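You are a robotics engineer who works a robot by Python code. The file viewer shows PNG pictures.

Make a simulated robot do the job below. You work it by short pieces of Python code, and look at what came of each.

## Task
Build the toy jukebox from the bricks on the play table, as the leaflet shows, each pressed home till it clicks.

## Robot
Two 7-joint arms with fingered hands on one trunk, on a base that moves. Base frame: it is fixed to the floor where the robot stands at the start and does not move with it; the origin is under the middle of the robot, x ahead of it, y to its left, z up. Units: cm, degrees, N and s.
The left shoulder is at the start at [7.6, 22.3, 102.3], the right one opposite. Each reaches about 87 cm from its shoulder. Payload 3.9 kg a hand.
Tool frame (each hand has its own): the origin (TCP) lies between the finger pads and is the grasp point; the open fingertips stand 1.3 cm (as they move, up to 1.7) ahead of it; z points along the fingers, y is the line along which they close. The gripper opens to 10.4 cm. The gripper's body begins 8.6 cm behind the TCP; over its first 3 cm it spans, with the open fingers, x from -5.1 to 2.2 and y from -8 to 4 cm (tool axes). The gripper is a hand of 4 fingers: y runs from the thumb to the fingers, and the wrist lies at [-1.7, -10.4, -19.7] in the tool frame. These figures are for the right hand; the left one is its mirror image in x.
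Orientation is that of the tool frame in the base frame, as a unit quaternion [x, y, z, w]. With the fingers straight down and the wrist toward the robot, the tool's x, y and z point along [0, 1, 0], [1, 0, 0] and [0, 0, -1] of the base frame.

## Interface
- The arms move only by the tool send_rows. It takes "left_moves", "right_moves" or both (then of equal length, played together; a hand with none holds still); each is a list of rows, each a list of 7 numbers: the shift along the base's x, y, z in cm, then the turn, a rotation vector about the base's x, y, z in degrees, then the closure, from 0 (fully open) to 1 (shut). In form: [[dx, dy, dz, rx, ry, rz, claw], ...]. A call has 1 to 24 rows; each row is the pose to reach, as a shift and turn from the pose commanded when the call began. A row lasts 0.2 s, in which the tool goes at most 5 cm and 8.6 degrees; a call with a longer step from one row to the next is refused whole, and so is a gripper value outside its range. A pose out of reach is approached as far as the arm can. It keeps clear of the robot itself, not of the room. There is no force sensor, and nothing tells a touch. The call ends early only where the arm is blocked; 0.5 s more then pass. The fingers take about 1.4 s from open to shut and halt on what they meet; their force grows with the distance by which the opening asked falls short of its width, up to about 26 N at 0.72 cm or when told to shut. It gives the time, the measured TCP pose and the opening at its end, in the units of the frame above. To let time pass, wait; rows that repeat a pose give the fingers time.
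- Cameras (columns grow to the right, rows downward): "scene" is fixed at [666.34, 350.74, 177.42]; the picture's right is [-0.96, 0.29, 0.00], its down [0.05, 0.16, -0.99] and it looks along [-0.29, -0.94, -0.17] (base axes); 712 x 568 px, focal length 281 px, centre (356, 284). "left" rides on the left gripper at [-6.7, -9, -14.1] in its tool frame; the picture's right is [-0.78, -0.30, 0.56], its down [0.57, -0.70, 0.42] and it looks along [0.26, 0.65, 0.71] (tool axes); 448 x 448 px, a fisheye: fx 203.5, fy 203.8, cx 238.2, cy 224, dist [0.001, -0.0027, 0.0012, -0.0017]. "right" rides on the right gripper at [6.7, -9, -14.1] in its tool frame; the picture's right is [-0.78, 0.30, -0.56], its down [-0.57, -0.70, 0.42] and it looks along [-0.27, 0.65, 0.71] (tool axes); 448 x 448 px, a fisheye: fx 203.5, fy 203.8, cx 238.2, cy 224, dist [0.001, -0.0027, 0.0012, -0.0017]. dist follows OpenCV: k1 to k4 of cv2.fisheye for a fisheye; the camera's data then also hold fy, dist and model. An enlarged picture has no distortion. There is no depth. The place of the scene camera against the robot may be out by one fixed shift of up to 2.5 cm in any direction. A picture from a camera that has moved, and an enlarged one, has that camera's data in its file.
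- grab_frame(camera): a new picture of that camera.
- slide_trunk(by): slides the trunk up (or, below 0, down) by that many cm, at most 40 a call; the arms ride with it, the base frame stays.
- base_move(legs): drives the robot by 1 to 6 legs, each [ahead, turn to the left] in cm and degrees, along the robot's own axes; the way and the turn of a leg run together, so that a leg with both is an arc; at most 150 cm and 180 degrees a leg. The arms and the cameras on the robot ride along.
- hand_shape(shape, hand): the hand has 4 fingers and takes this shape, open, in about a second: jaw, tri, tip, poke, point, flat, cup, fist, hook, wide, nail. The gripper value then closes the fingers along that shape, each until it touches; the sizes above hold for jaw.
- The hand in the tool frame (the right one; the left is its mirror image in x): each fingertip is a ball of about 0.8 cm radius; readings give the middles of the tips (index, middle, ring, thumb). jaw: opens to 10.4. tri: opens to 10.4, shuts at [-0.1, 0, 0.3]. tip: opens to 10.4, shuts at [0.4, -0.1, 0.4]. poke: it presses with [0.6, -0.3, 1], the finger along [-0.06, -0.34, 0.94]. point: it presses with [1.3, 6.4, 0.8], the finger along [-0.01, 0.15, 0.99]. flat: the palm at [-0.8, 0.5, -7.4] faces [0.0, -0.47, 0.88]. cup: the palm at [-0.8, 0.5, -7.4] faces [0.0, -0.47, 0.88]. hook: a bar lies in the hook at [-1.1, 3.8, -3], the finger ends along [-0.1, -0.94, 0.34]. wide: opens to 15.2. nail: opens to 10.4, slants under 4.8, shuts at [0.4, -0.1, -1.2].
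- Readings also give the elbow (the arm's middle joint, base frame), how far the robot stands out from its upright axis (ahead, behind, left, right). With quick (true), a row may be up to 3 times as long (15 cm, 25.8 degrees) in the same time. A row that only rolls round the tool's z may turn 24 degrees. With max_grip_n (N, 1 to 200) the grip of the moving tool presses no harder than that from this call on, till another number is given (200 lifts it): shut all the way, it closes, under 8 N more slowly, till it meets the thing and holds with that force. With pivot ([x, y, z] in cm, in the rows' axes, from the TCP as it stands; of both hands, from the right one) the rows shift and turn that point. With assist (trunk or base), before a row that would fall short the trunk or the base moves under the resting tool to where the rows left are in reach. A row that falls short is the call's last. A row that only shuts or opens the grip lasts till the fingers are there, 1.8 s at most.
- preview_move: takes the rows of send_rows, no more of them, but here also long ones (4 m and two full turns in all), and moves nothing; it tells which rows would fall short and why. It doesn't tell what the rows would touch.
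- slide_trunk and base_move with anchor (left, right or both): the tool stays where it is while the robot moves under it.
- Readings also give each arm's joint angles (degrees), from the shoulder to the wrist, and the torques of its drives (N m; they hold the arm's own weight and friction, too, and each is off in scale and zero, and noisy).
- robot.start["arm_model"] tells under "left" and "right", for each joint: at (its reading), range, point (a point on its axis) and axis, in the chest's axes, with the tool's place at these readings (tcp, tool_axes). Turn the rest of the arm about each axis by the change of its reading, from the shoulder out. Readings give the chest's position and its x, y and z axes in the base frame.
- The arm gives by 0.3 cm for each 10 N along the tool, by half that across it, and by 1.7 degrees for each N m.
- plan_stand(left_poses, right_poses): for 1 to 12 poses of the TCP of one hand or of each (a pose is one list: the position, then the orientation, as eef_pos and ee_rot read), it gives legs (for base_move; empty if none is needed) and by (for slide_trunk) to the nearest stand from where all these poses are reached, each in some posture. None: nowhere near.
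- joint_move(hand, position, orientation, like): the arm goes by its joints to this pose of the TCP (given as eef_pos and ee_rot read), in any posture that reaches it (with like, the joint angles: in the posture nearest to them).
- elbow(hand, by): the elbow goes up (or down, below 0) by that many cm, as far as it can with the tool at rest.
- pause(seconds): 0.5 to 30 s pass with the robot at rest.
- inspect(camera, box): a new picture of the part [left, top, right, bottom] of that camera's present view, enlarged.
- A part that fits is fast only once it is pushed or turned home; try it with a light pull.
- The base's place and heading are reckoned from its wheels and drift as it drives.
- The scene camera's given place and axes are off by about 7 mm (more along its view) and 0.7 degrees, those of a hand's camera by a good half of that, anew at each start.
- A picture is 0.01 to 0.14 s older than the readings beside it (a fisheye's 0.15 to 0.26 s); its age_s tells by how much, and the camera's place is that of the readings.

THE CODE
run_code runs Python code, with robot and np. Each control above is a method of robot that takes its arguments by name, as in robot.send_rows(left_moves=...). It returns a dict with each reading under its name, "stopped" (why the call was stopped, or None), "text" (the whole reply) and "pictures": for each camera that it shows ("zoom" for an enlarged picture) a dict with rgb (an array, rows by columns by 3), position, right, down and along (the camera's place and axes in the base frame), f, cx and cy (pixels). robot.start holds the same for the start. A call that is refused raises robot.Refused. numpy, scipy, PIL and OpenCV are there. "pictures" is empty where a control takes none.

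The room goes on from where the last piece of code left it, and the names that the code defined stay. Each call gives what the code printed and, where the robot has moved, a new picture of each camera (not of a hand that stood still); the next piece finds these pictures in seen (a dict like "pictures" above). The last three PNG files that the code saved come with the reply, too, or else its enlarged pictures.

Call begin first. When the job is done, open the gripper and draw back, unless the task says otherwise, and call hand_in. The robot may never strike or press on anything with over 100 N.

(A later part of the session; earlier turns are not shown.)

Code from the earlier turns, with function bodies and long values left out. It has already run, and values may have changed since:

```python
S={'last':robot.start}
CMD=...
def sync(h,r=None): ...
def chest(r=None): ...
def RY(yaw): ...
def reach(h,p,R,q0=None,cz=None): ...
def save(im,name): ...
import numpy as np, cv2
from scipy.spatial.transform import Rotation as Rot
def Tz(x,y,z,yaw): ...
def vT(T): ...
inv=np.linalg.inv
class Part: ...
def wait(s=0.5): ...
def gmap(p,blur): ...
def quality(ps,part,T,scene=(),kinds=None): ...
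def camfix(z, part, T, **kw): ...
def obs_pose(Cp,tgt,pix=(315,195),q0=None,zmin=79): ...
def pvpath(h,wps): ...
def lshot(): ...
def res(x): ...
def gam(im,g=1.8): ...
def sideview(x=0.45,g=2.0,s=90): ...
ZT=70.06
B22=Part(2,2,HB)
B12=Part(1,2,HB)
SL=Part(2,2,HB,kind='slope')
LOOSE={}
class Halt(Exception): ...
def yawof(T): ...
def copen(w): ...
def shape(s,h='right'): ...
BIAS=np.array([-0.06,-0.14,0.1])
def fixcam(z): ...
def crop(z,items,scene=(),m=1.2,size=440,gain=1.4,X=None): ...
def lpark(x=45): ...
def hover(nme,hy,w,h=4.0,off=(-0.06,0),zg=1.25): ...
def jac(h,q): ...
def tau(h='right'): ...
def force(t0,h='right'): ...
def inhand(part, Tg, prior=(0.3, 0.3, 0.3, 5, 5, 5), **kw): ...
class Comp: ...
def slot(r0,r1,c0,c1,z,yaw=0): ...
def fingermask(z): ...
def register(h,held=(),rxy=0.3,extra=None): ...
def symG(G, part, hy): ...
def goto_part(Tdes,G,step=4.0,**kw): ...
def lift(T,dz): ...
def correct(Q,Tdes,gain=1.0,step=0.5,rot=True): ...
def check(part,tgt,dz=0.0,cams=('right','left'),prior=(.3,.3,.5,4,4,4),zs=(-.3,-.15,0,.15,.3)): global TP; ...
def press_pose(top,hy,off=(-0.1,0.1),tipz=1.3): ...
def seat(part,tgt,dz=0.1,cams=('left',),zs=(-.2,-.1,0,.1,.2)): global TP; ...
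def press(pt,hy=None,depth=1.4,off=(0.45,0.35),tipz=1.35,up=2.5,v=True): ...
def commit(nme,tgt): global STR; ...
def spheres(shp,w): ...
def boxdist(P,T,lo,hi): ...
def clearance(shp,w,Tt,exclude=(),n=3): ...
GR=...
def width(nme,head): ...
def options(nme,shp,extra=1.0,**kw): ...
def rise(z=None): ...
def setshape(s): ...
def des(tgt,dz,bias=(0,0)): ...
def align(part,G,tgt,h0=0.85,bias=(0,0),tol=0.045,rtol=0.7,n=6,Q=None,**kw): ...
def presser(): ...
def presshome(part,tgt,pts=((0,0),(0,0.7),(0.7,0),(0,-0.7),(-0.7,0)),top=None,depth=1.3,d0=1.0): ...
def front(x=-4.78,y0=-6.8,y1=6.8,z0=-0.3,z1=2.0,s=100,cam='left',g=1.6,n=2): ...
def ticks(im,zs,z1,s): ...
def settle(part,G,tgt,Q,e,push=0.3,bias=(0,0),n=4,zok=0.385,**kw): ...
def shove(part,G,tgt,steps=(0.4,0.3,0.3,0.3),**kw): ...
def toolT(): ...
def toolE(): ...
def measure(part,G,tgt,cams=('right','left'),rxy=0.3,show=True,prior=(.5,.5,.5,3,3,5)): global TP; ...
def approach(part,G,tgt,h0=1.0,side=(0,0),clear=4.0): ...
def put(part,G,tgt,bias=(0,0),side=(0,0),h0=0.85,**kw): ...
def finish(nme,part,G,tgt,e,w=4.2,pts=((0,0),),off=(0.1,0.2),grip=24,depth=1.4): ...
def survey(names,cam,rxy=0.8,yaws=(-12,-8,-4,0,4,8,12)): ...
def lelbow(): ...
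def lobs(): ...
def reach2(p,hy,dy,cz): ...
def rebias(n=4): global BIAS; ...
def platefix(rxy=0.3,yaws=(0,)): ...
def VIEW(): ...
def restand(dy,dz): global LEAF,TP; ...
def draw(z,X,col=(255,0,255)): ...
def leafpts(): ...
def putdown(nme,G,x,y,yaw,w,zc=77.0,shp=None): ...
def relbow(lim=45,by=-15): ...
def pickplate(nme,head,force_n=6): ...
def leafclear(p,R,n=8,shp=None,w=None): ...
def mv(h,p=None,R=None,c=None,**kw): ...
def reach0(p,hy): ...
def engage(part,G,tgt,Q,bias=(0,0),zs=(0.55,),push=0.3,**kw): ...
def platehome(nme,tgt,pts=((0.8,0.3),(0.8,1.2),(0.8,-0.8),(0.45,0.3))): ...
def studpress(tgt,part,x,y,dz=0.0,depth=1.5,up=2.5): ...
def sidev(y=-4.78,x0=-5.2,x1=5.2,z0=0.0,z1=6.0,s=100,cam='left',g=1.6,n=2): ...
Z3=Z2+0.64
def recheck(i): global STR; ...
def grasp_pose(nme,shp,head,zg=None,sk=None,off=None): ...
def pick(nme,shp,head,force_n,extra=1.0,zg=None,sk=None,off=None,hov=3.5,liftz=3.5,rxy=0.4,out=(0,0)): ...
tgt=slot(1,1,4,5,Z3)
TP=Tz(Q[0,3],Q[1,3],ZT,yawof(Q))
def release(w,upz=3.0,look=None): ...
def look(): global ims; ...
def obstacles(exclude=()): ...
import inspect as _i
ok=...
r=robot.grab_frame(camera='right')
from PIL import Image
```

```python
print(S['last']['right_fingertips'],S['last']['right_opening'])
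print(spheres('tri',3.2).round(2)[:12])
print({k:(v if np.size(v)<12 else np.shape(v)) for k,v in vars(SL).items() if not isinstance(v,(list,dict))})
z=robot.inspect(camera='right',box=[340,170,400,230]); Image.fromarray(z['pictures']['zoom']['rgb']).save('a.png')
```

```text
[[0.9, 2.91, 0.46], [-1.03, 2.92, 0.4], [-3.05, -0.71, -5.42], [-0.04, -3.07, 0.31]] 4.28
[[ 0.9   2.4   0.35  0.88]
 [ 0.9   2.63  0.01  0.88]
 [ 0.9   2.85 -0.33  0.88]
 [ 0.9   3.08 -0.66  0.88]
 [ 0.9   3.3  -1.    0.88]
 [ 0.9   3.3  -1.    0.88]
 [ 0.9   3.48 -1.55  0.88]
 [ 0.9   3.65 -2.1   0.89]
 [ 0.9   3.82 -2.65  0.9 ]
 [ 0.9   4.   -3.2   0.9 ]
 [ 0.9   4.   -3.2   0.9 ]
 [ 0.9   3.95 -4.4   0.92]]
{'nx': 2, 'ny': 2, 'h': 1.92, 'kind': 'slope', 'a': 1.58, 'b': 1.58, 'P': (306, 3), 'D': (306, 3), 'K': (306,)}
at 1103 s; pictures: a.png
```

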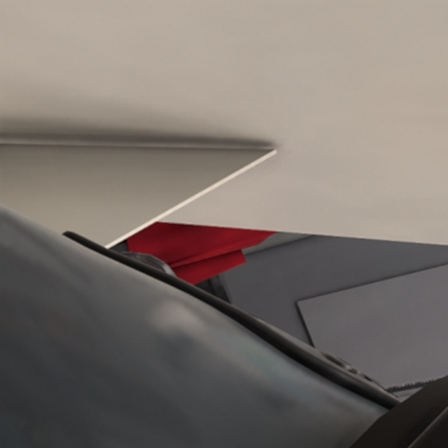

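```python
def tryst(nme,x,y,yaw,heads,shp='tri',zg=1.4,off=None,czs=(100.4,110.5),extra=1.2):
    sv=LOOSE[nme][1]; LOOSE[nme][1]=Tz(x,y,ZT,yaw)
    for hd in heads:
        Tt,hy,head=grasp_pose(nme,shp,hd,zg,None,off)
        out=[]
        for cz in czs:
            q,er,_=reach('right',Tt[:3,3],RY(hy),cz=cz); out.append((q.round().astype(int).tolist(),round(er,1)))
        print((x,y,yaw),'head',round(head),clearance(shp,width(nme,head)+extra,Tt,[nme],n=2),out)
    LOOSE[nme][1]=sv
for (x,y) in [(99,1.5),(98.5,-1),(80,11)]:
    for yaw in (-127,-115,-105):
        tryst('s2',x,y,yaw,(yaw+180,yaw+360))
for (x,y,yaw) in [(78,13,15),(77,14,20),(65,0,10)]:
    tryst('r2',x,y,yaw,(yaw+90,yaw+180),zg=1.7)
```

```text
(99, 1.5, -127) head 53 [('blue', 1.96), ('blues', 2.21)] [([3, 15, -36, 130, -24, -111, 64], np.float64(0.0)), ([-6, 17, -39, 119, -26, -94, 72], np.float64(0.0))]
(99, 1.5, -127) head 233 [('B0', 2.12), ('B0s', 2.27)] [([32, 44, -27, 110, 97, -112, -84], np.float64(0.0)), ([27, 39, -33, 101, 85, -106, -95], np.float64(0.0))]
(99, 1.5, -115) head 65 [('blue', 1.48), ('blues', 1.69)] [([0, 17, -35, 134, -19, -104, 54], np.float64(0.0)), ([-9, 18, -37, 122, -23, -86, 60], np.float64(0.0))]
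(99, 1.5, -115) head 245 [('blue', 2.28), ('blues', 2.44)] [([39, 48, -35, 108, 102, -112, -93], np.float64(0.0)), ([30, 38, -37, 99, 85, -110, -103], np.float64(0.0))]
(99, 1.5, -105) head 75 [('blue', 1.2), ('blues', 1.39)] [([-2, 19, -32, 136, -13, -99, 46], np.float64(0.0)), ([-11, 19, -34, 125, -19, -80, 49], np.float64(0.0))]
(99, 1.5, -105) head 255 [('blue', 1.88), ('blues', 1.99)] [([45, 50, -43, 107, 105, -112, -101], np.float64(0.0)), ([34, 39, -42, 98, 86, -112, -111], np.float64(0.0))]
(98.5, -1, -127) head 53 [('B0', 3.41), ('B0s', 3.82)] [([-1, 15, -40, 133, -27, -112, 65], np.float64(0.0)), ([-9, 18, -41, 123, -28, -94, 73], np.float64(0.0))]
(98.5, -1, -127) head 233 [('B0', 2.41), ('B0s', 2.83)] [([28, 44, -25, 115, 97, -112, -81], np.float64(0.0)), ([23, 41, -33, 107, 86, -104, -92], np.float64(0.0))]
(98.5, -1, -115) head 65 [('blue', 3.63), ('blues', 3.84)] [([-4, 18, -38, 137, -22, -105, 55], np.float64(0.0)), ([-13, 20, -39, 126, -25, -86, 62], np.float64(0.0))]
(98.5, -1, -115) head 245 [('B0', 3.05), ('B0s', 3.48)] [([35, 48, -33, 113, 102, -112, -90], np.float64(0.0)), ([27, 41, -37, 105, 86, -109, -101], np.float64(0.0))]
(98.5, -1, -105) head 75 [('blue', 3.33), ('blues', 3.52)] [([-6, 20, -35, 140, -16, -99, 47], np.float64(0.0)), ([-16, 20, -36, 128, -21, -80, 50], np.float64(0.0))]
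(98.5, -1, -105) head 255 [('B0', 3.6), ('blue', 3.93)] [([41, 51, -40, 112, 105, -112, -98], np.float64(0.0)), ([30, 40, -41, 104, 86, -112, -108], np.float64(0.0))]
(80, 11, -127) head 53 [('teal', 0.72), ('B0', 0.82)] [([31, -5, -45, 91, -19, -112, 81], np.float64(0.0)), ([28, 0, -53, 83, -15, -101, 91], np.float64(0.0))]
(80, 11, -127) head 233 [('teal', 0.33), ('B0', 1.75)] [([56, 11, -35, 71, 82, -109, -85], np.float64(0.0)), ([53, 7, -40, 58, 76, -100, -97], np.float64(0.0))]
(80, 11, -115) head 65 [('teal', 1.19), ('B0', 1.36)] [([32, 2, -48, 98, -12, -107, 74], np.float64(0.0)), ([25, 4, -53, 88, -14, -94, 81], np.float64(0.0))]
(80, 11, -115) head 245 [('teal', 0.38), ('k', 2.26)] [([61, 11, -39, 65, 85, -112, -96], np.float64(0.0)), ([58, 4, -41, 50, 76, -105, -109], np.float64(0.0))]
(80, 11, -105) head 75 [('teal', 1.66), ('B10', 1.88)] [([30, 4, -48, 102, -9, -103, 66], np.float64(0.0)), ([23, 6, -52, 92, -13, -88, 71], np.float64(0.0))]
(80, 11, -105) head 255 [('teal', 0.71), ('k', 2.28)] [([67, 11, -48, 60, 92, -112, -105], np.float64(0.0)), ([62, 0, -43, 42, 75, -107, -119], np.float64(0.0))]
(78, 13, 15) head 105 [('k', 1.66), ('teal', 1.95)] [([32, 10, -45, 104, 6, -88, 41], np.float64(0.0)), ([24, 9, -48, 94, 0, -73, 42], np.float64(0.0))]
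(78, 13, 15) head 195 [('teal', 2.4), ('k', 3.31)] [([49, 16, -35, 84, 74, -89, -51], np.float64(0.0)), ([44, 13, -39, 74, 71, -80, -61], np.float64(0.0))]
(77, 14, 20) head 110 [('k', 2.26), ('teal', 2.36)] [([34, 10, -44, 101, 10, -85, 37], np.float64(0.0)), ([26, 8, -47, 91, 4, -70, 37], np.float64(0.0))]
(77, 14, 20) head 200 [('k', 2.65), ('ks', 2.8)] [([52, 13, -34, 77, 75, -91, -58], np.float64(0.0)), ([48, 9, -38, 66, 72, -83, -68], np.float64(0.0))]
(65, 0, 10) head 100 [('r1', 3.58), ('r1s', 3.88)] [([31, -5, -65, 102, -8, -100, 62], np.float64(0.0)), ([23, -3, -69, 92, -13, -86, 66], np.float64(0.0))]
(65, 0, 10) head 190 [('red', 2.35), ('reds', 2.52)] [([44, 9, -51, 102, 60, -80, -23], np.float64(0.0)), ([38, 9, -57, 93, 56, -70, -32], np.float64(0.0))]
at 1103 s; pictures: none, as the robot has not moved
```

```python
S['lean']=0
mv('right',CMD['right']['p']+[2,0,4],step=1.0)
mv('right',[86,21,82],RY(120),step=2,astep=5)
Tt,hy,head=grasp_pose('s2','tri',63,1.35,None,(0.2,0))
pvpath('right',[(np.r_[Tt[:2,3],82],RY(hy)),(Tt[:3,3]+[0,0,3],RY(hy)),(Tt[:3,3],RY(hy))])
print(S['last']['right_joint angles'],S['last']['right_elbow'])
```

```text
['every row is in reach']
[46.8, 22.7, -30.5, 99.7, 36.7, -86.6, 19.9] [111.54, -11.59, 84.15]
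at 1107 s; pictures: scene, right
```

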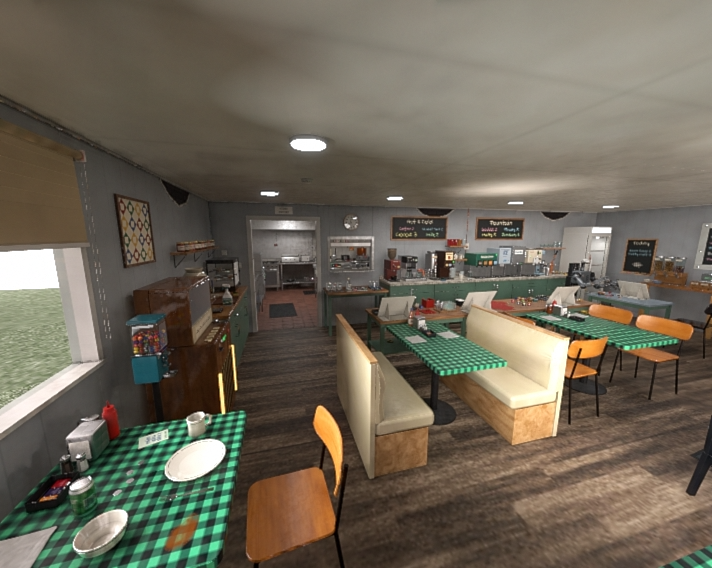

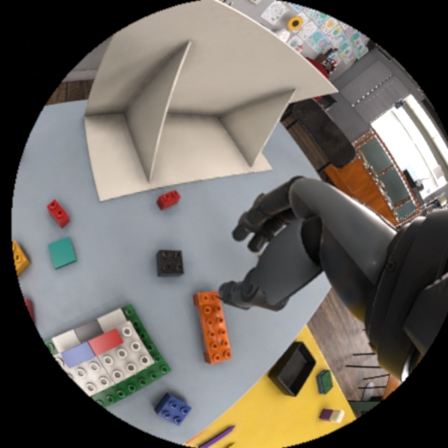

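```python
Tt,hy,head=grasp_pose('s2','tri',63,1.35,None,(0.2,0))
mv('right',np.r_[Tt[:2,3],82],RY(hy),step=2.5,astep=6)
mv('right',Tt[:3,3]+[0,0,5],step=1.5); wait()
survey(['s2'],'right',rxy=1.0)
print(S['last']['right_joint angles'],S['last']['right_elbow'],chest()[0])
```

```text
s2 [  89.64   35.71 -117.35] {'n': 184, 'med': 0.32, 'inl': 0.78, 'q': 0.523}
[69.2, 6.1, -37.7, 40.9, 13.3, -77.5, 64.9] [99.99, -6.16, 92.19] [ 82.02 -42.   100.48]
at 1111 s; pictures: scene, right, a.png
```

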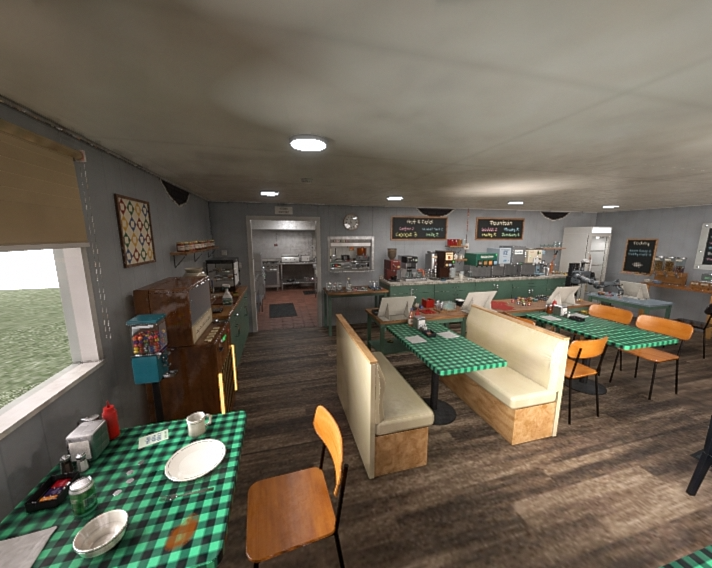

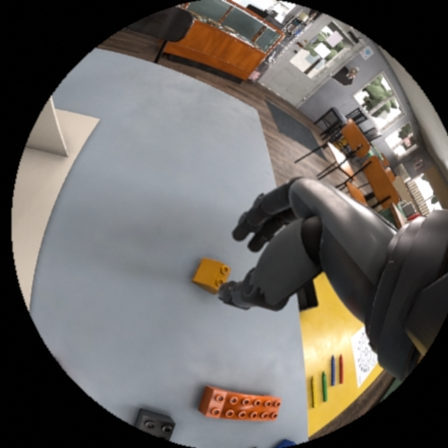

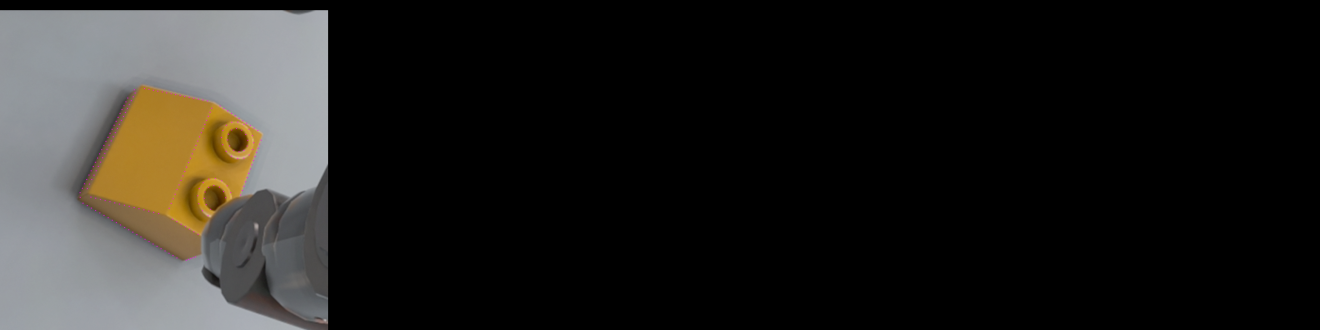

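```python
print(np.unique(SL.P[SL.P[:,1]<-1.57][:,2].round(2)))
SAFE=76
G=pick('s2','tri',63,8,extra=1.2,zg=1.4,off=(0.2,0))
SAFE=82
print(S['last']['right_fingertips'])
```

```text
[0.   0.22 0.45]
clear [('arch', 7.95), ('archs', 8.32), ('k', 11.49)]
s2 [  89.7    35.62 -117.23] {'n': 175, 'med': 0.35, 'inl': 0.86, 'q': 0.529} [68.6, 5.3, -38.4, 39.4, 12.9, -75.7, 65.6] 4.43
 low fix [ 0.21  0.14 -0.05] 0.518
 shut 2.79
 held 2.79 G [0.25 0.02 1.53] tilt [-1.   0.5] yaw -117.9 {'n': 147, 'med': 0.1, 'inl': 0.92, 'q': 0.549}
[[1.04, 2.11, 0.4], [-1.11, 2.17, 0.33], [-2.96, -0.53, -6.43], [0.02, -2.33, 0.32]]
at 1119 s; pictures: scene, right, a.png
```

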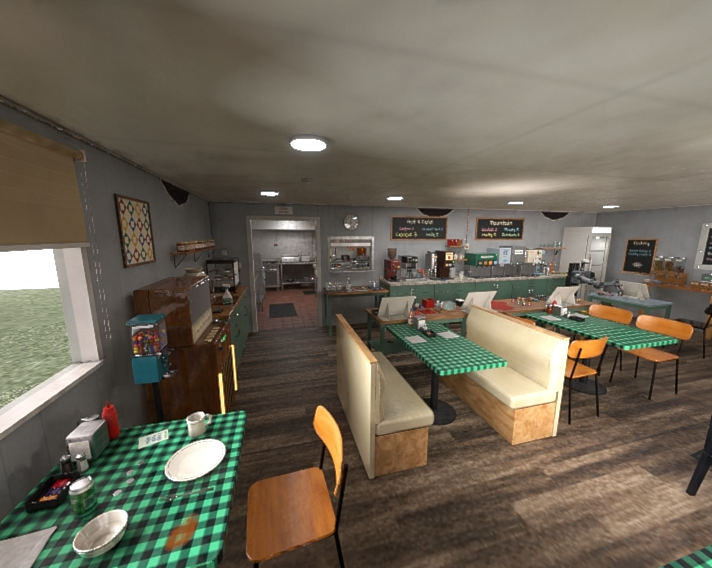

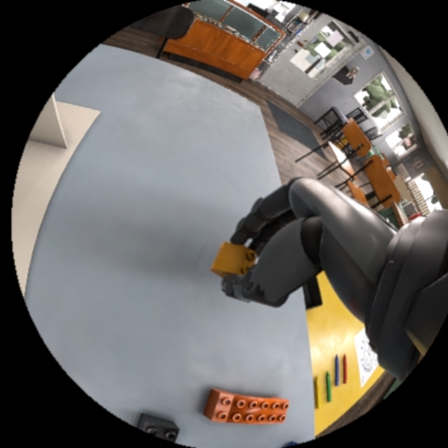

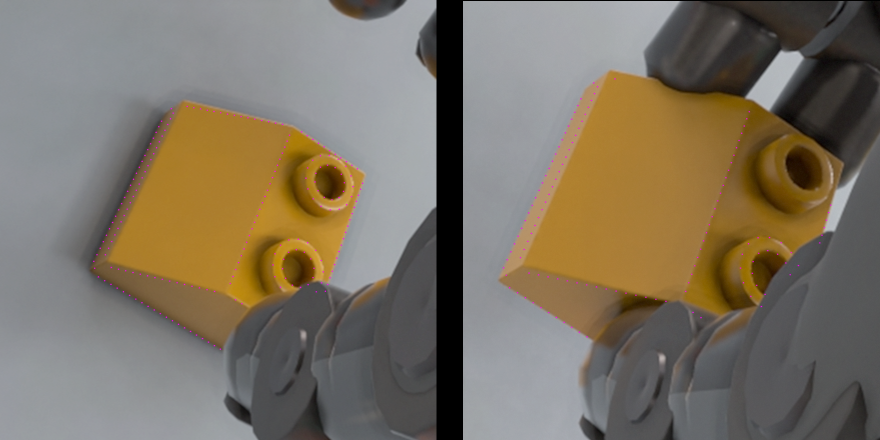

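```python
Tt=Tz(98.6,0,ZT,-120)@inv(G)
pvpath('right',[(np.r_[CMD['right']['p'][:2],81],CMD['right']['R']),(np.r_[Tt[:2,3],81],RY(60)),(Tt[:3,3],RY(60))])
putdown('s2',G,98.6,0,-120,4.4,zc=81)
print(S['last']['right_joint angles'],S['last']['right_elbow'])
```

```text
['right hand would fall short: row 2, 3 (row 2: joint 4, 6 at its end (1 is at the shoulder); short by 3.3 cm and 0.0 degrees; another posture of the arm reaches the last pose; with assist the robot looks for a place from which the rows are in reach)']
putdown clear [('blue', 3.21), ('blues', 3.43), ('B0', 3.67)] hand yaw 61
!! None ['right hand out of reach, approached as far as the arm can: row 12 (row 12: joint 4, 6 at its end (1 is at the shoulder); short by 0.7 cm and 0.0 degrees)']
right t 1122.7 pos [97.87  3.29 80.89] err [0. 0. 0.] rot err [0. 0. 0.] open 2.74 stopped short
[40.0, 56.5, -49.3, 143.8, 32.0, -115.2, 100.2]
Traceback (most recent call last):
  File "code128", line 3, in <module>
    putdown('s2',G,98.6,0,-120,4.4,zc=81)
    ~~~~~~~^^^^^^^^^^^^^^^^^^^^^^^^^^^^^^
  File "code78", line 5, in putdown
    rise(zc); mv('right',np.r_[Tt[:2,3]-BIAS[:2],CMD['right']['p'][2]],Rot.from_matrix(Tt[:3,:3]),step=3,astep=6)
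              ~~^^^^^^^^^^^^^^^^^^^^^^^^^^^^^^^^^^^^^^^^^^^^^^^^^^^^^^^^^^^^^^^^^^^^^^^^^^^^^^^^^^^^^^^^^^^^^^^^^
  File "code81", line 14, in mv
    if r['stopped']: report(h); print(r[h+'_joint angles']); raise Halt(r['stopped'])
                                                             ^^^^^^^^^^^^^^^^^^^^^^^^
Halt: short
at 1123 s; pictures: scene, right
```

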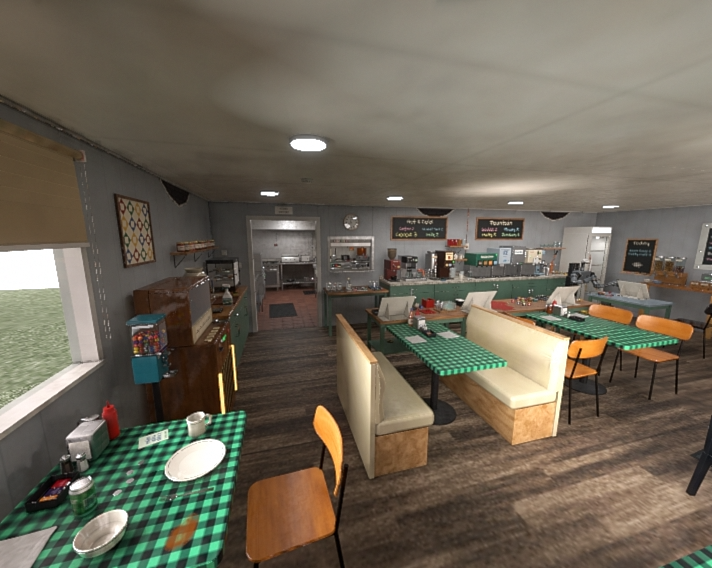

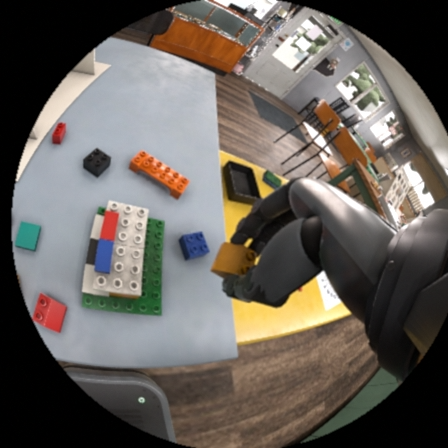

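```python
p0=CMD['right']['p'].copy()
S['last']=robot.slide_trunk(by=10,anchor='right'); sync('left'); print(S['last']['stopped'],chest()[0],S['last']['right_eef_pos'],p0,BIAS,S['last']['right_joint angles'],S['last']['right_elbow'])
relbow(lim=30); print(S['last']['right_joint angles'],S['last']['right_elbow'],S['last']['right_eef_pos'],S['last']['right_opening'])
```

```text
None [ 82.11 -42.02 110.49] [98.01, 3.2, 80.75] [97.87  3.29 80.89] [ 0.04   0.164 -0.112] [33.5, 56.8, -62.6, 137.0, 17.2, -103.1, 103.6] [126.09, -20.22, 97.59]
[3.7, 16.4, -36.6, 128.3, -20.3, -105.2, 59.9] [110.98, -31.01, 82.37] [97.84, 3.26, 80.84] 2.61
at 1126 s; pictures: scene, left
```

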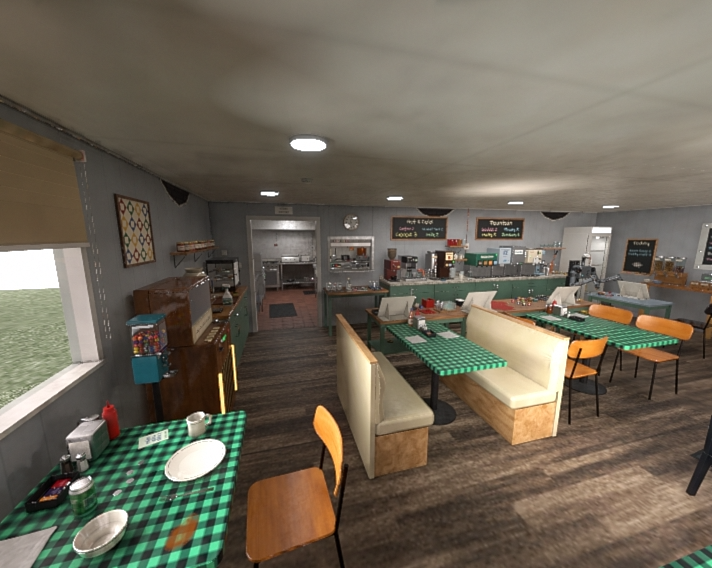

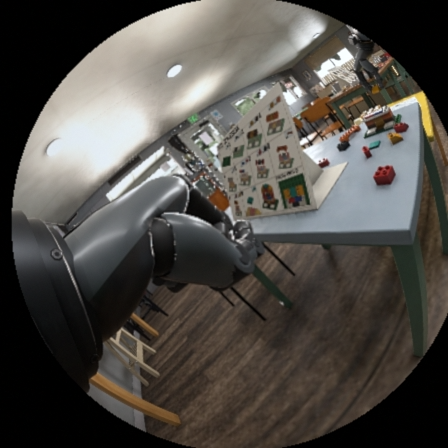

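```python
rebias()
G,Q,z,info=inhand(SL,G,prior=(.3,.3,.3,10,10,8)); print(G[:3,3].round(2),vT(Q@Tz(0,0,0,-yawof(Q)))[3:5].round(1),yawof(Q),info,S['last']['right_fingertips'],S['last']['right_opening'])
save(crop(z,[(SL,Q)]),'a.png')
Tt=Tz(98.6,0,ZT,-120)@inv(G)
pvpath('right',[(np.r_[Tt[:2,3],80],RY(60)),(Tt[:3,3],RY(60))])
```

```text
bias [ 0.04 -0.08  0.01] [0.06 0.07 0.06] [-0.04  0.07 -0.04]
[0.31 0.01 1.5 ] [ 0.8 -0.7] -119.1391096895615 {'n': 143, 'med': 0.04, 'inl': 0.92, 'q': 0.486} [[1.04, 2.11, 0.4], [-1.11, 2.13, 0.42], [-2.96, -0.53, -6.43], [0.01, -2.31, 0.22]] 2.61
['every row is in reach']
at 1130 s; pictures: scene, a.png
```

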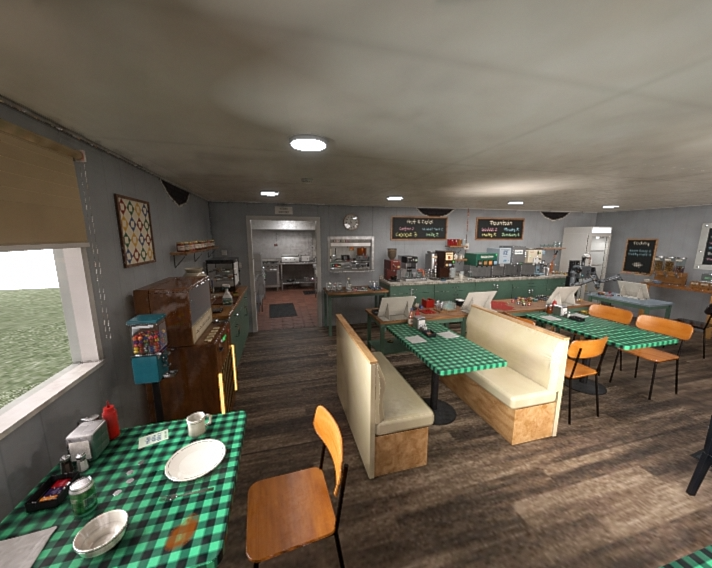

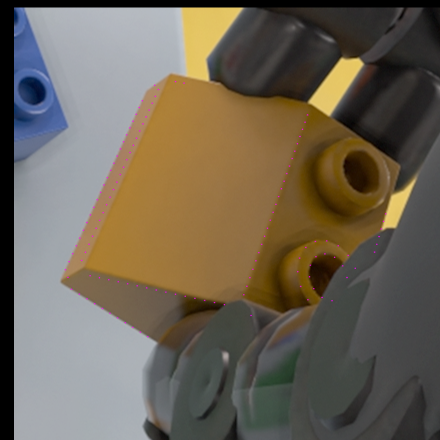

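```python
putdown('s2',G,98.4,0,-120,4.4,zc=80)
print(S['last']['right_joint angles'],S['last']['right_elbow'])
```

```text
putdown clear [('blue', 3.16), ('blues', 3.37), ('B0', 3.52)] hand yaw 60
s2 now [  98.3    -0.21 -119.95] 0.449
[-6.0, 19.8, -39.3, 129.2, -23.4, -97.8, 64.5] [112.5, -36.71, 82.32]
at 1137 s; pictures: scene, right, b.png
```

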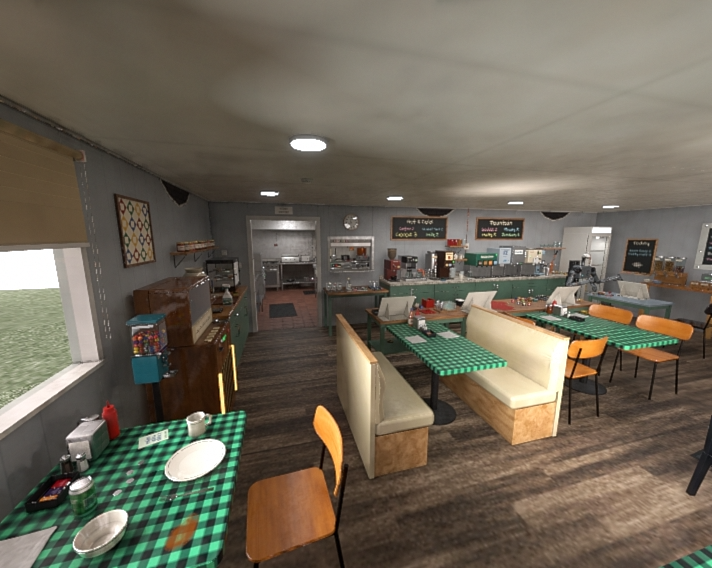

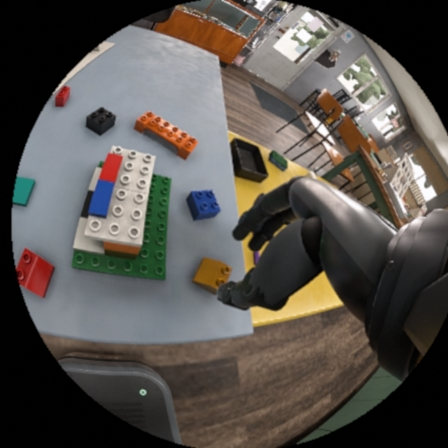

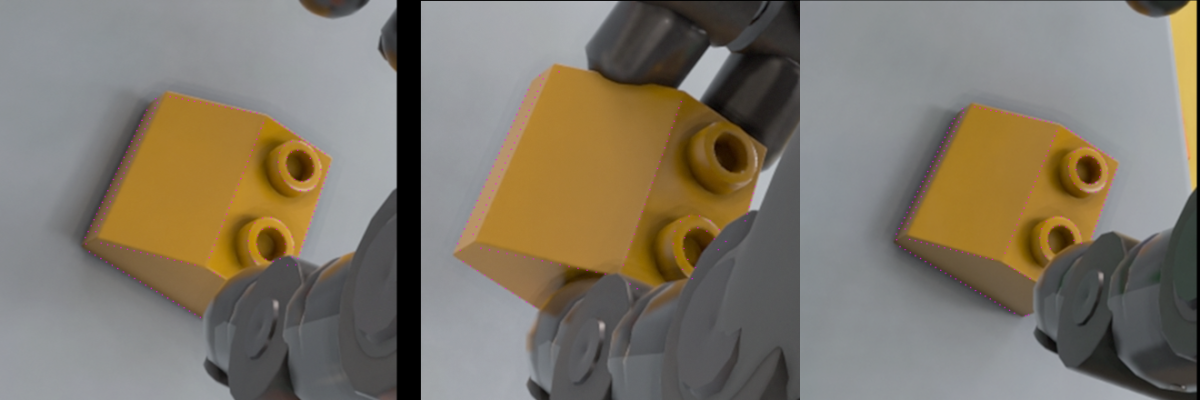

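```python
ims=[]
for b in ([218,150,293,225],[250,125,325,200]):
    z=robot.inspect(camera='left',box=b); ims.append(z['pictures']['zoom']['rgb'])
Image.fromarray(np.hstack(ims)).resize((1600,800),Image.LANCZOS).save('a.png')
import os; print([f for f in os.listdir('.') if f.endswith('png')])
```

```text
['p1.png', 'p10.png', 'p3.png', 'p5.png', 'a.png', 'p9.png', 'p2.png', 'p7.png', 'c.png', 'p8.png', 'p12.png', 'p4.png', 'p6.png', 'p11.png', 'b.png']
at 1137 s; pictures: a.png
```

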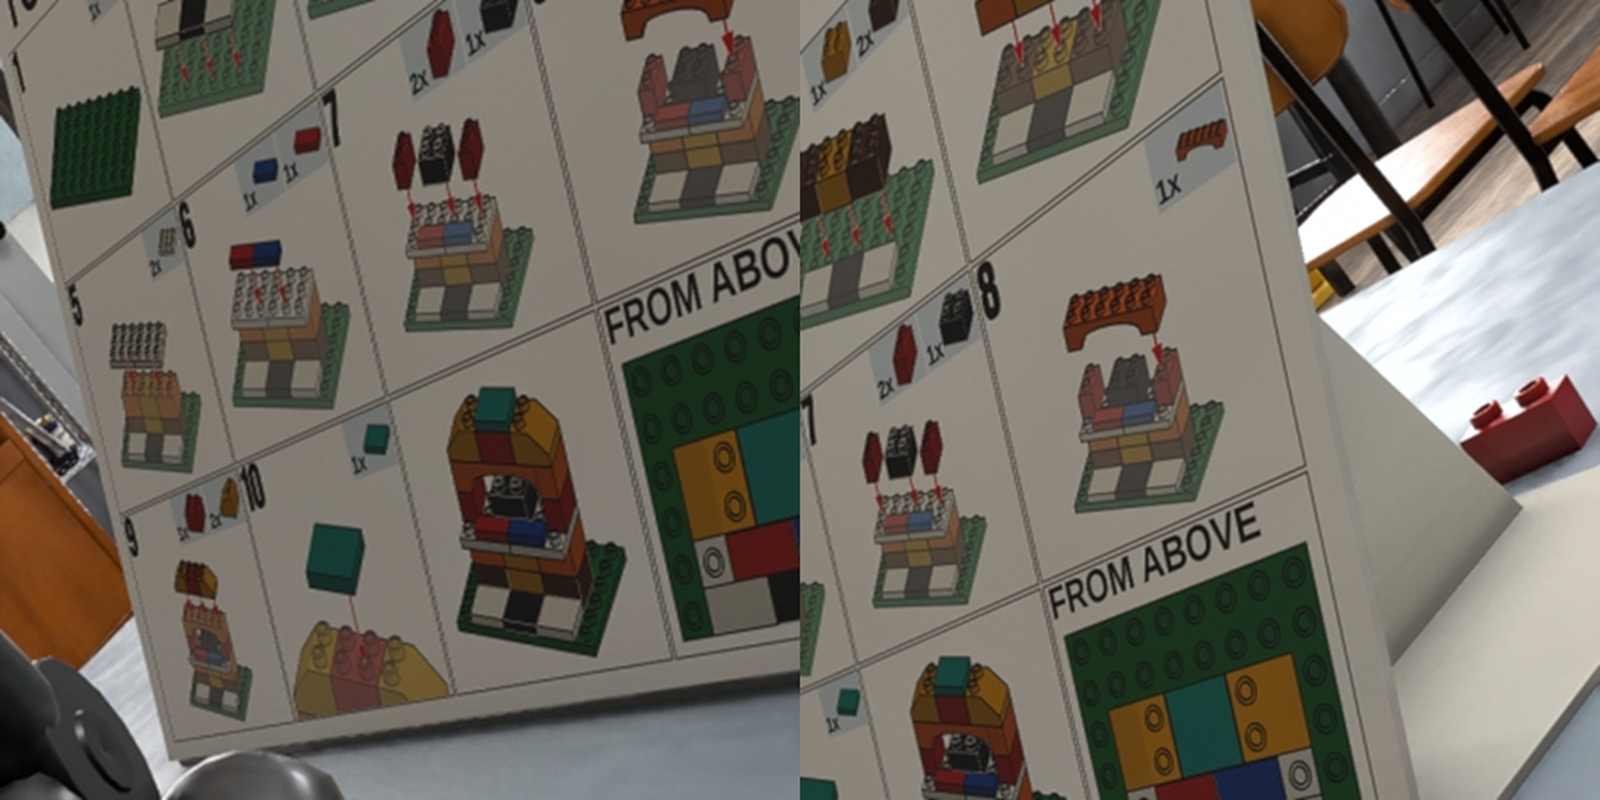

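```python
rise(82)
Tt,hy,head=grasp_pose('r2','tip',97)
ok=pvpath('right',[([90,10,82],RY(80)),(np.r_[Tt[:2,3],82],RY(hy)),(Tt[:3,3],RY(hy))])
assert ok
mv('right',[88,12,82],RY(85),step=3,astep=6)
mv('right',np.r_[Tt[:2,3]+[3,-1],80],RY(hy),step=2.5); wait()
survey(['r2','k'],'right',rxy=0.8)
print(S['last']['right_joint angles'],S['last']['right_elbow'])
```

```text
['every row is in reach']
r2 [73.21 23.84  6.86] {'n': 193, 'med': 0.43, 'inl': 0.89, 'q': 0.617}
k [ 82.    19.38 -24.77] {'n': 251, 'med': 0.39, 'inl': 0.92, 'q': 0.685}
[52.4, 9.7, -53.5, 76.1, 14.7, -81.0, 65.6] [103.88, -10.43, 94.3]
at 1143 s; pictures: scene, right, a.png
```

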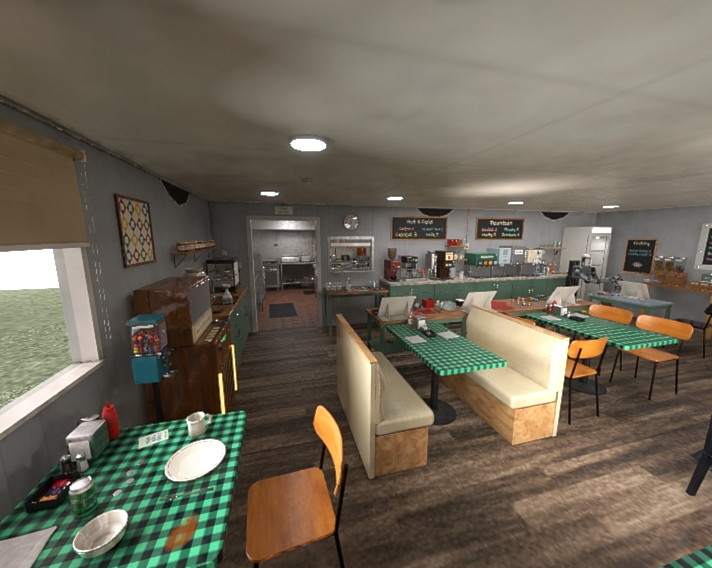

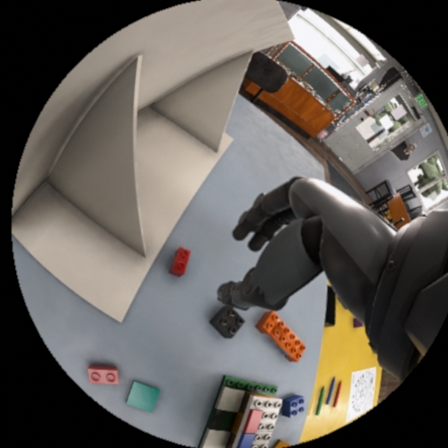

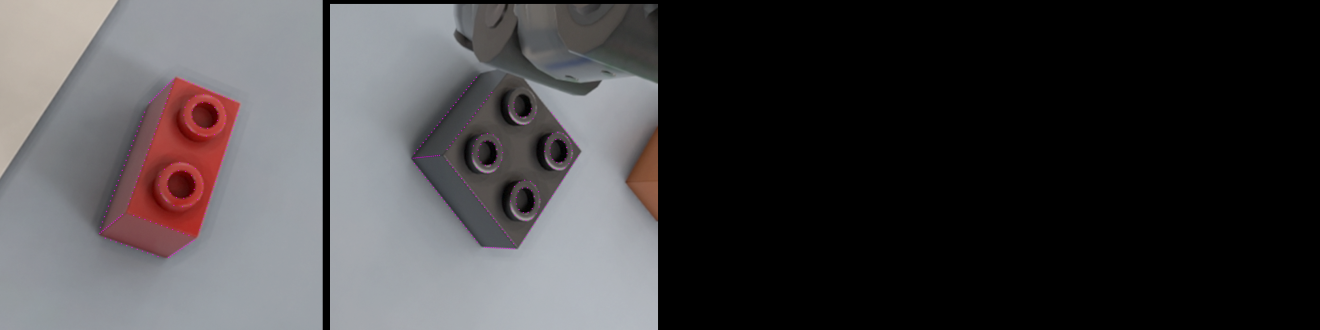

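```python
SAFE=79
G=pick('r2','tip',97,7,extra=1.1,zg=1.65)
SAFE=82
print(S['last']['right_fingertips'])
```

```text
clear [('leafbase', 1.89), ('leaf', 3.14), ('leafrib', 3.7)]
Traceback (most recent call last):
  File "code134", line 2, in <module>
    G=pick('r2','tip',97,7,extra=1.1,zg=1.65)
  File "code104", line 5, in pick
    mv('right',np.r_[Tt[:2,3]-BIAS[:2]+out,CMD['right']['p'][2]],RT(Tt),c=copen(w),max_grip_n=200)
    ~~^^^^^^^^^^^^^^^^^^^^^^^^^^^^^^^^^^^^^^^^^^^^^^^^^^^^^^^^^^^^^^^^^^^^^^^^^^^^^^^^^^^^^^^^^^^^
  File "code81", line 12, in mv
    if m<S.get('leafmin',0.4): raise Halt('leaflet clearance %.2f'%m)
                               ^^^^^^^^^^^^^^^^^^^^^^^^^^^^^^^^^^^^^^
Halt: leaflet clearance -0.88
at 1144 s; pictures: scene, right
```

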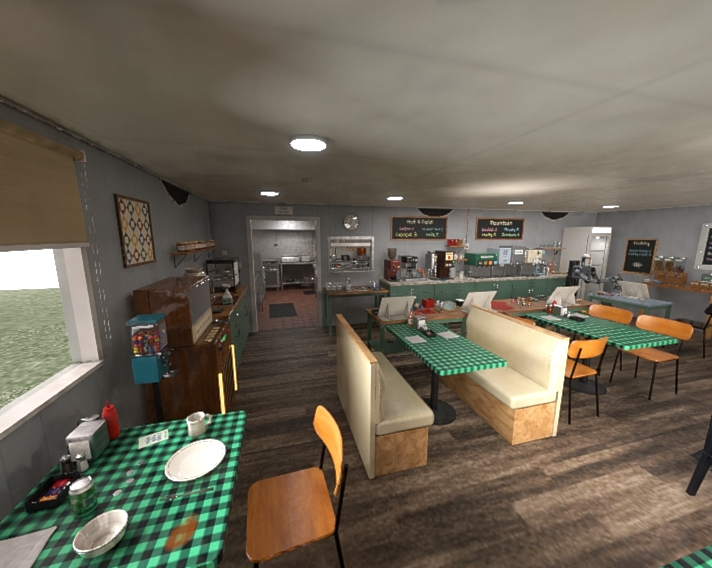

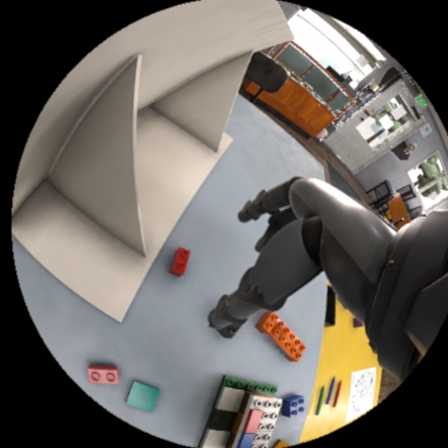

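```python
mv('right',np.r_[CMD['right']['p'][:2],75.5],c=copen(4.3),step=1.5,max_grip_n=200)
Tt,hy,head=grasp_pose('r2','tip',97,1.65)
for dz in (0,0.8,2,3.5): print(dz,clearance('tip',4.3,lift(Tt,dz),['r2']))
SAFE=75
G=pick('r2','tip',97,7,extra=1.1,zg=1.65,hov=3.3,liftz=2.5,out=(1.0,0))
SAFE=82
print(S['last']['right_fingertips'])
```

```text
0 [('leafbase', 1.89), ('leaf', 3.14), ('leafrib', 3.7)]
0.8 [('leafbase', 2.26), ('leaf', 2.76), ('leafrib', 3.93)]
2 [('leaf', 2.17), ('leafbase', 3.06), ('leafrib', 4.25)]
3.5 [('leaf', 1.45), ('leafbase', 4.28), ('leafrib', 4.64)]
clear [('leafbase', 1.89), ('leaf', 3.14), ('leafrib', 3.7)]
r2 [73.23 23.97  6.99] {'n': 203, 'med': 0.3, 'inl': 0.87, 'q': 0.687} [52.7, 4.3, -56.6, 64.1, 12.5, -73.1, 68.2] 4.4
 low fix [0.05 0.03 0.02] 0.638
 shut 2.89
 held 2.97 G [0.4  0.17 1.63] tilt [-0.5 -0.5] yaw 9.6 {'n': 175, 'med': 0.11, 'inl': 0.92, 'q': 0.724}
[[0.9, 2.07, 0.38], [-1.11, -0.19, -5.72], [-3.04, -0.5, -6.32], [0.11, -2.11, 0.23]]
at 1153 s; pictures: scene, right, a.png
```

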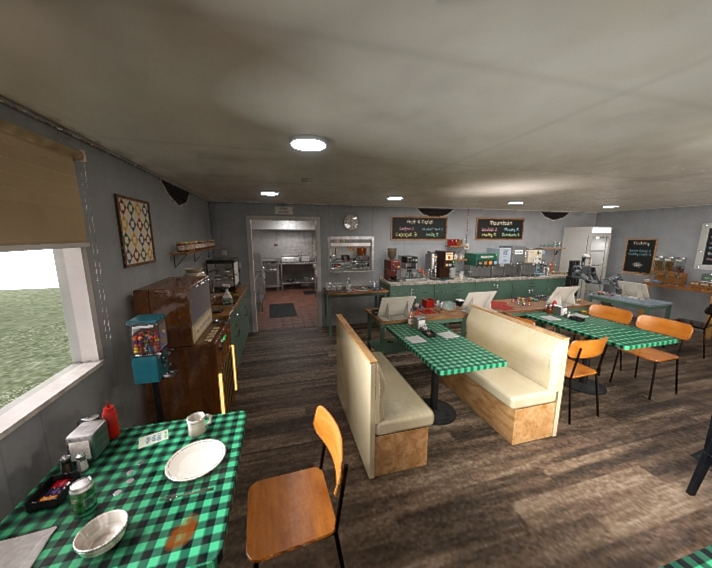

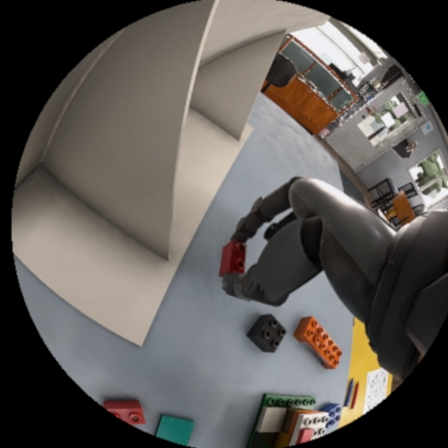

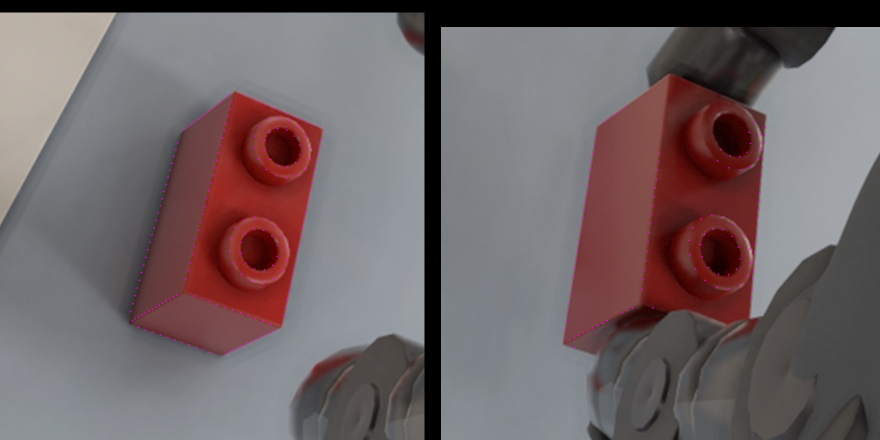

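```python
tryst('r2',77,13.8,10,(190,),zg=1.75,czs=(110.5,))
putdown('r2',G,77,13.8,10,4.3,zc=75)
print(S['last']['right_joint angles'],S['last']['right_elbow'])
```

```text
(77, 13.8, 10) head 190 [('k', 3.19), ('teal', 3.34)] [([44, 12, -40, 73, 68, -77, -57], np.float64(0.0))]
putdown clear [('teal', 1.57), ('k', 2.54), ('ks', 2.8)] hand yaw 86
r2 now [76.85 13.68  7.81] 0.629
[38.6, 15.1, -59.1, 95.8, 5.4, -86.9, 72.4] [107.82, -15.11, 89.23]
at 1161 s; pictures: scene, right, b.png
```

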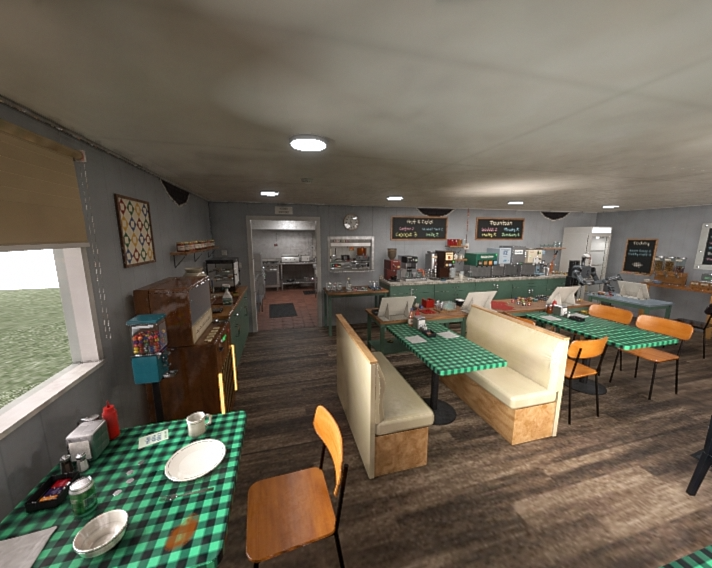

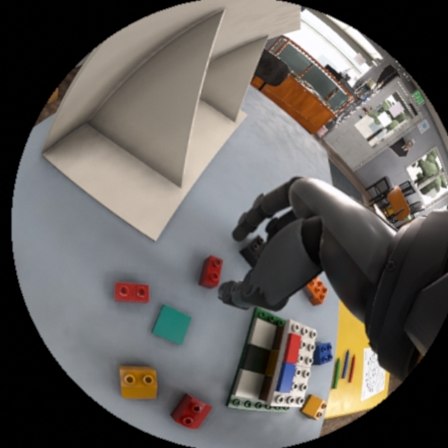

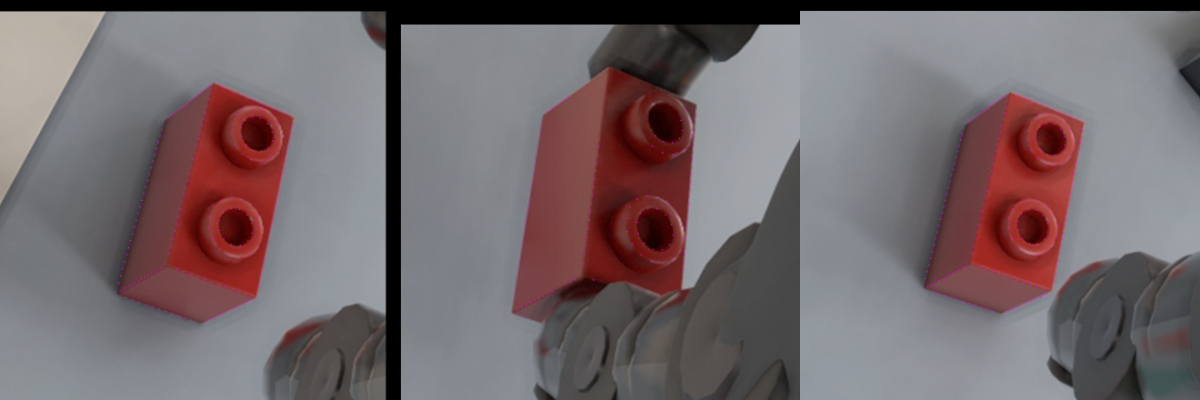

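```python
mv('right',[77,10,78],RY(100),step=1.5)
SAFE=78
G=pick('r1','tri',115,9,extra=1.2,zg=1.8,off=(-0.06,0))
SAFE=82
print(S['last']['right_fingertips'])
```

```text
clear [('teal', 1.66), ('leafbase', 3.03), ('s1', 3.04)]
r1 [ 70.15   7.69 -65.03] {'n': 152, 'med': 0.39, 'inl': 0.86, 'q': 0.59} [39.6, 15.3, -65.8, 100.6, 12.4, -75.9, 55.0] 2.79
 low fix [ 0.18  0.02 -0.05] 0.637
 shut 1.17
 held 1.16 G [-0.13  0.08  1.71] tilt [ 0.3 -1.6] yaw -67.2 {'n': 115, 'med': 0.09, 'inl': 0.97, 'q': 0.838}
[[0.81, 1.43, 0.44], [-1.12, 1.24, 0.4], [-2.97, -0.51, -6.45], [0.06, -1.29, 0.25]]
at 1173 s; pictures: scene, right, a.png
```

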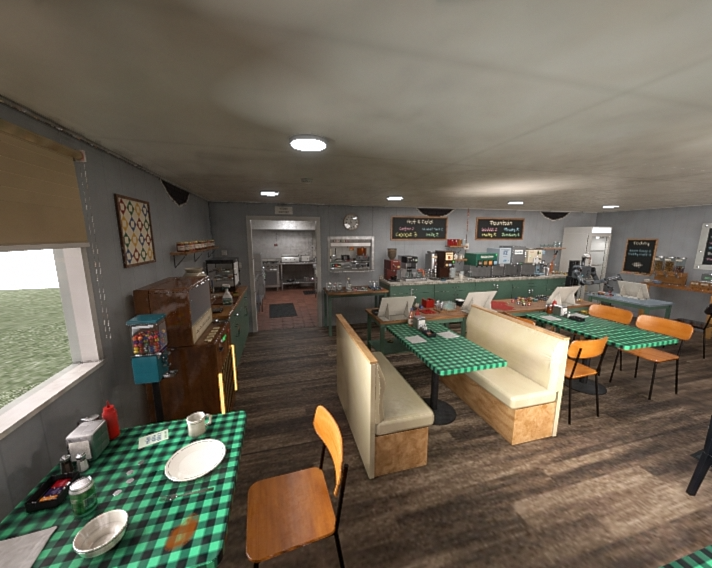

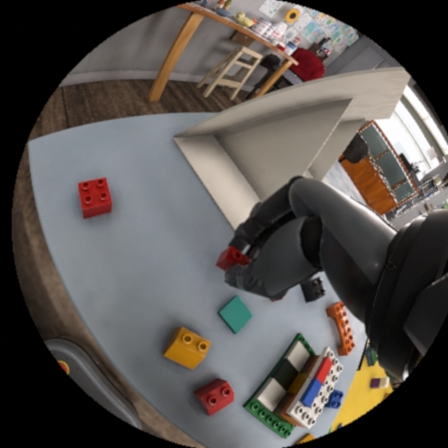

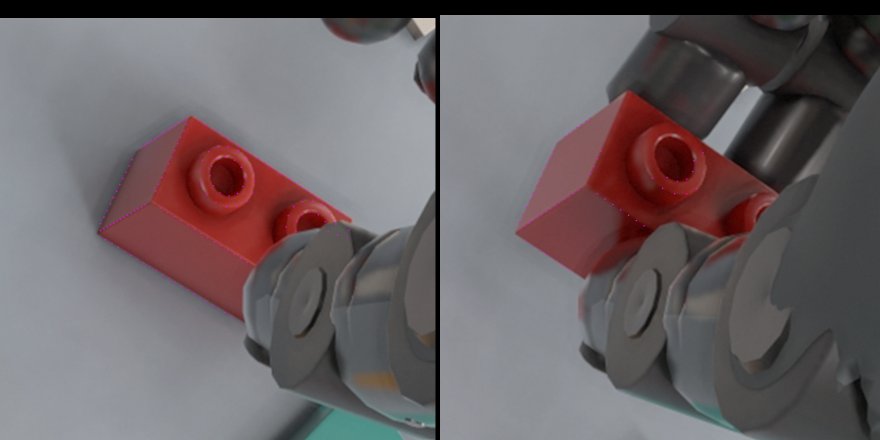

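```python
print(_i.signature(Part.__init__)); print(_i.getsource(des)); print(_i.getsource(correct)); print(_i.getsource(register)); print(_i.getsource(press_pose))
B21=Part(2,1); print(B21.a,B21.b,B21.h,B21.studs,B12.a,B12.b,B12.h,B12.studs)
for n in ('r1','r2'): LOOSE[n]=[B21,LOOSE[n][1]@Tz(0,0,0,90)]
G=symG(G@Tz(0,0,0,90),B21,88); tgt=slot(2,3,1,1,Z3)
Tt=des(tgt,0)@inv(G); print(vT(Tt).round(1),clearance('tri',2.8,Tt,['r1'],n=4))
pvpath('right',[(np.r_[CMD['right']['p'][:2],81],CMD['right']['R']),(Tt[:3,3]+[0,0,4],Rot.from_matrix(Tt[:3,:3])),(Tt[:3,3],Rot.from_matrix(Tt[:3,:3]))])
```

```text
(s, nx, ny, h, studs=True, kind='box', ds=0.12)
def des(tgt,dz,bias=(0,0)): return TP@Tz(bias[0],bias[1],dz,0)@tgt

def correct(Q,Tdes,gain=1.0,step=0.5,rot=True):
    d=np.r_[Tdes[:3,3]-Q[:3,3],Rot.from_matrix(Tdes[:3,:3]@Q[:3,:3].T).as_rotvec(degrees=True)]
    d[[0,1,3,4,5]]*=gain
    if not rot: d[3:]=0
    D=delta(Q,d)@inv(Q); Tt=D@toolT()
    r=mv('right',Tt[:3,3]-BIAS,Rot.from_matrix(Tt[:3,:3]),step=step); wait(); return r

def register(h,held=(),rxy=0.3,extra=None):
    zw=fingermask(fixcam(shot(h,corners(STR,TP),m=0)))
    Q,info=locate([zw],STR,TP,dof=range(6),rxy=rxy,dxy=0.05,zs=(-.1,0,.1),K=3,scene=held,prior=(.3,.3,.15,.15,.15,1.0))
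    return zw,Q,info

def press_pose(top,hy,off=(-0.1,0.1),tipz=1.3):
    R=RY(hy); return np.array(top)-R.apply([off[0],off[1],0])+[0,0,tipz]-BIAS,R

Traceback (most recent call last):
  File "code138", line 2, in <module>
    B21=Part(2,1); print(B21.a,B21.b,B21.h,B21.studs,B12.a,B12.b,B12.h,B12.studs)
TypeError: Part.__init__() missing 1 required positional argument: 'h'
at 1173 s; pictures: none, as the robot has not moved
```

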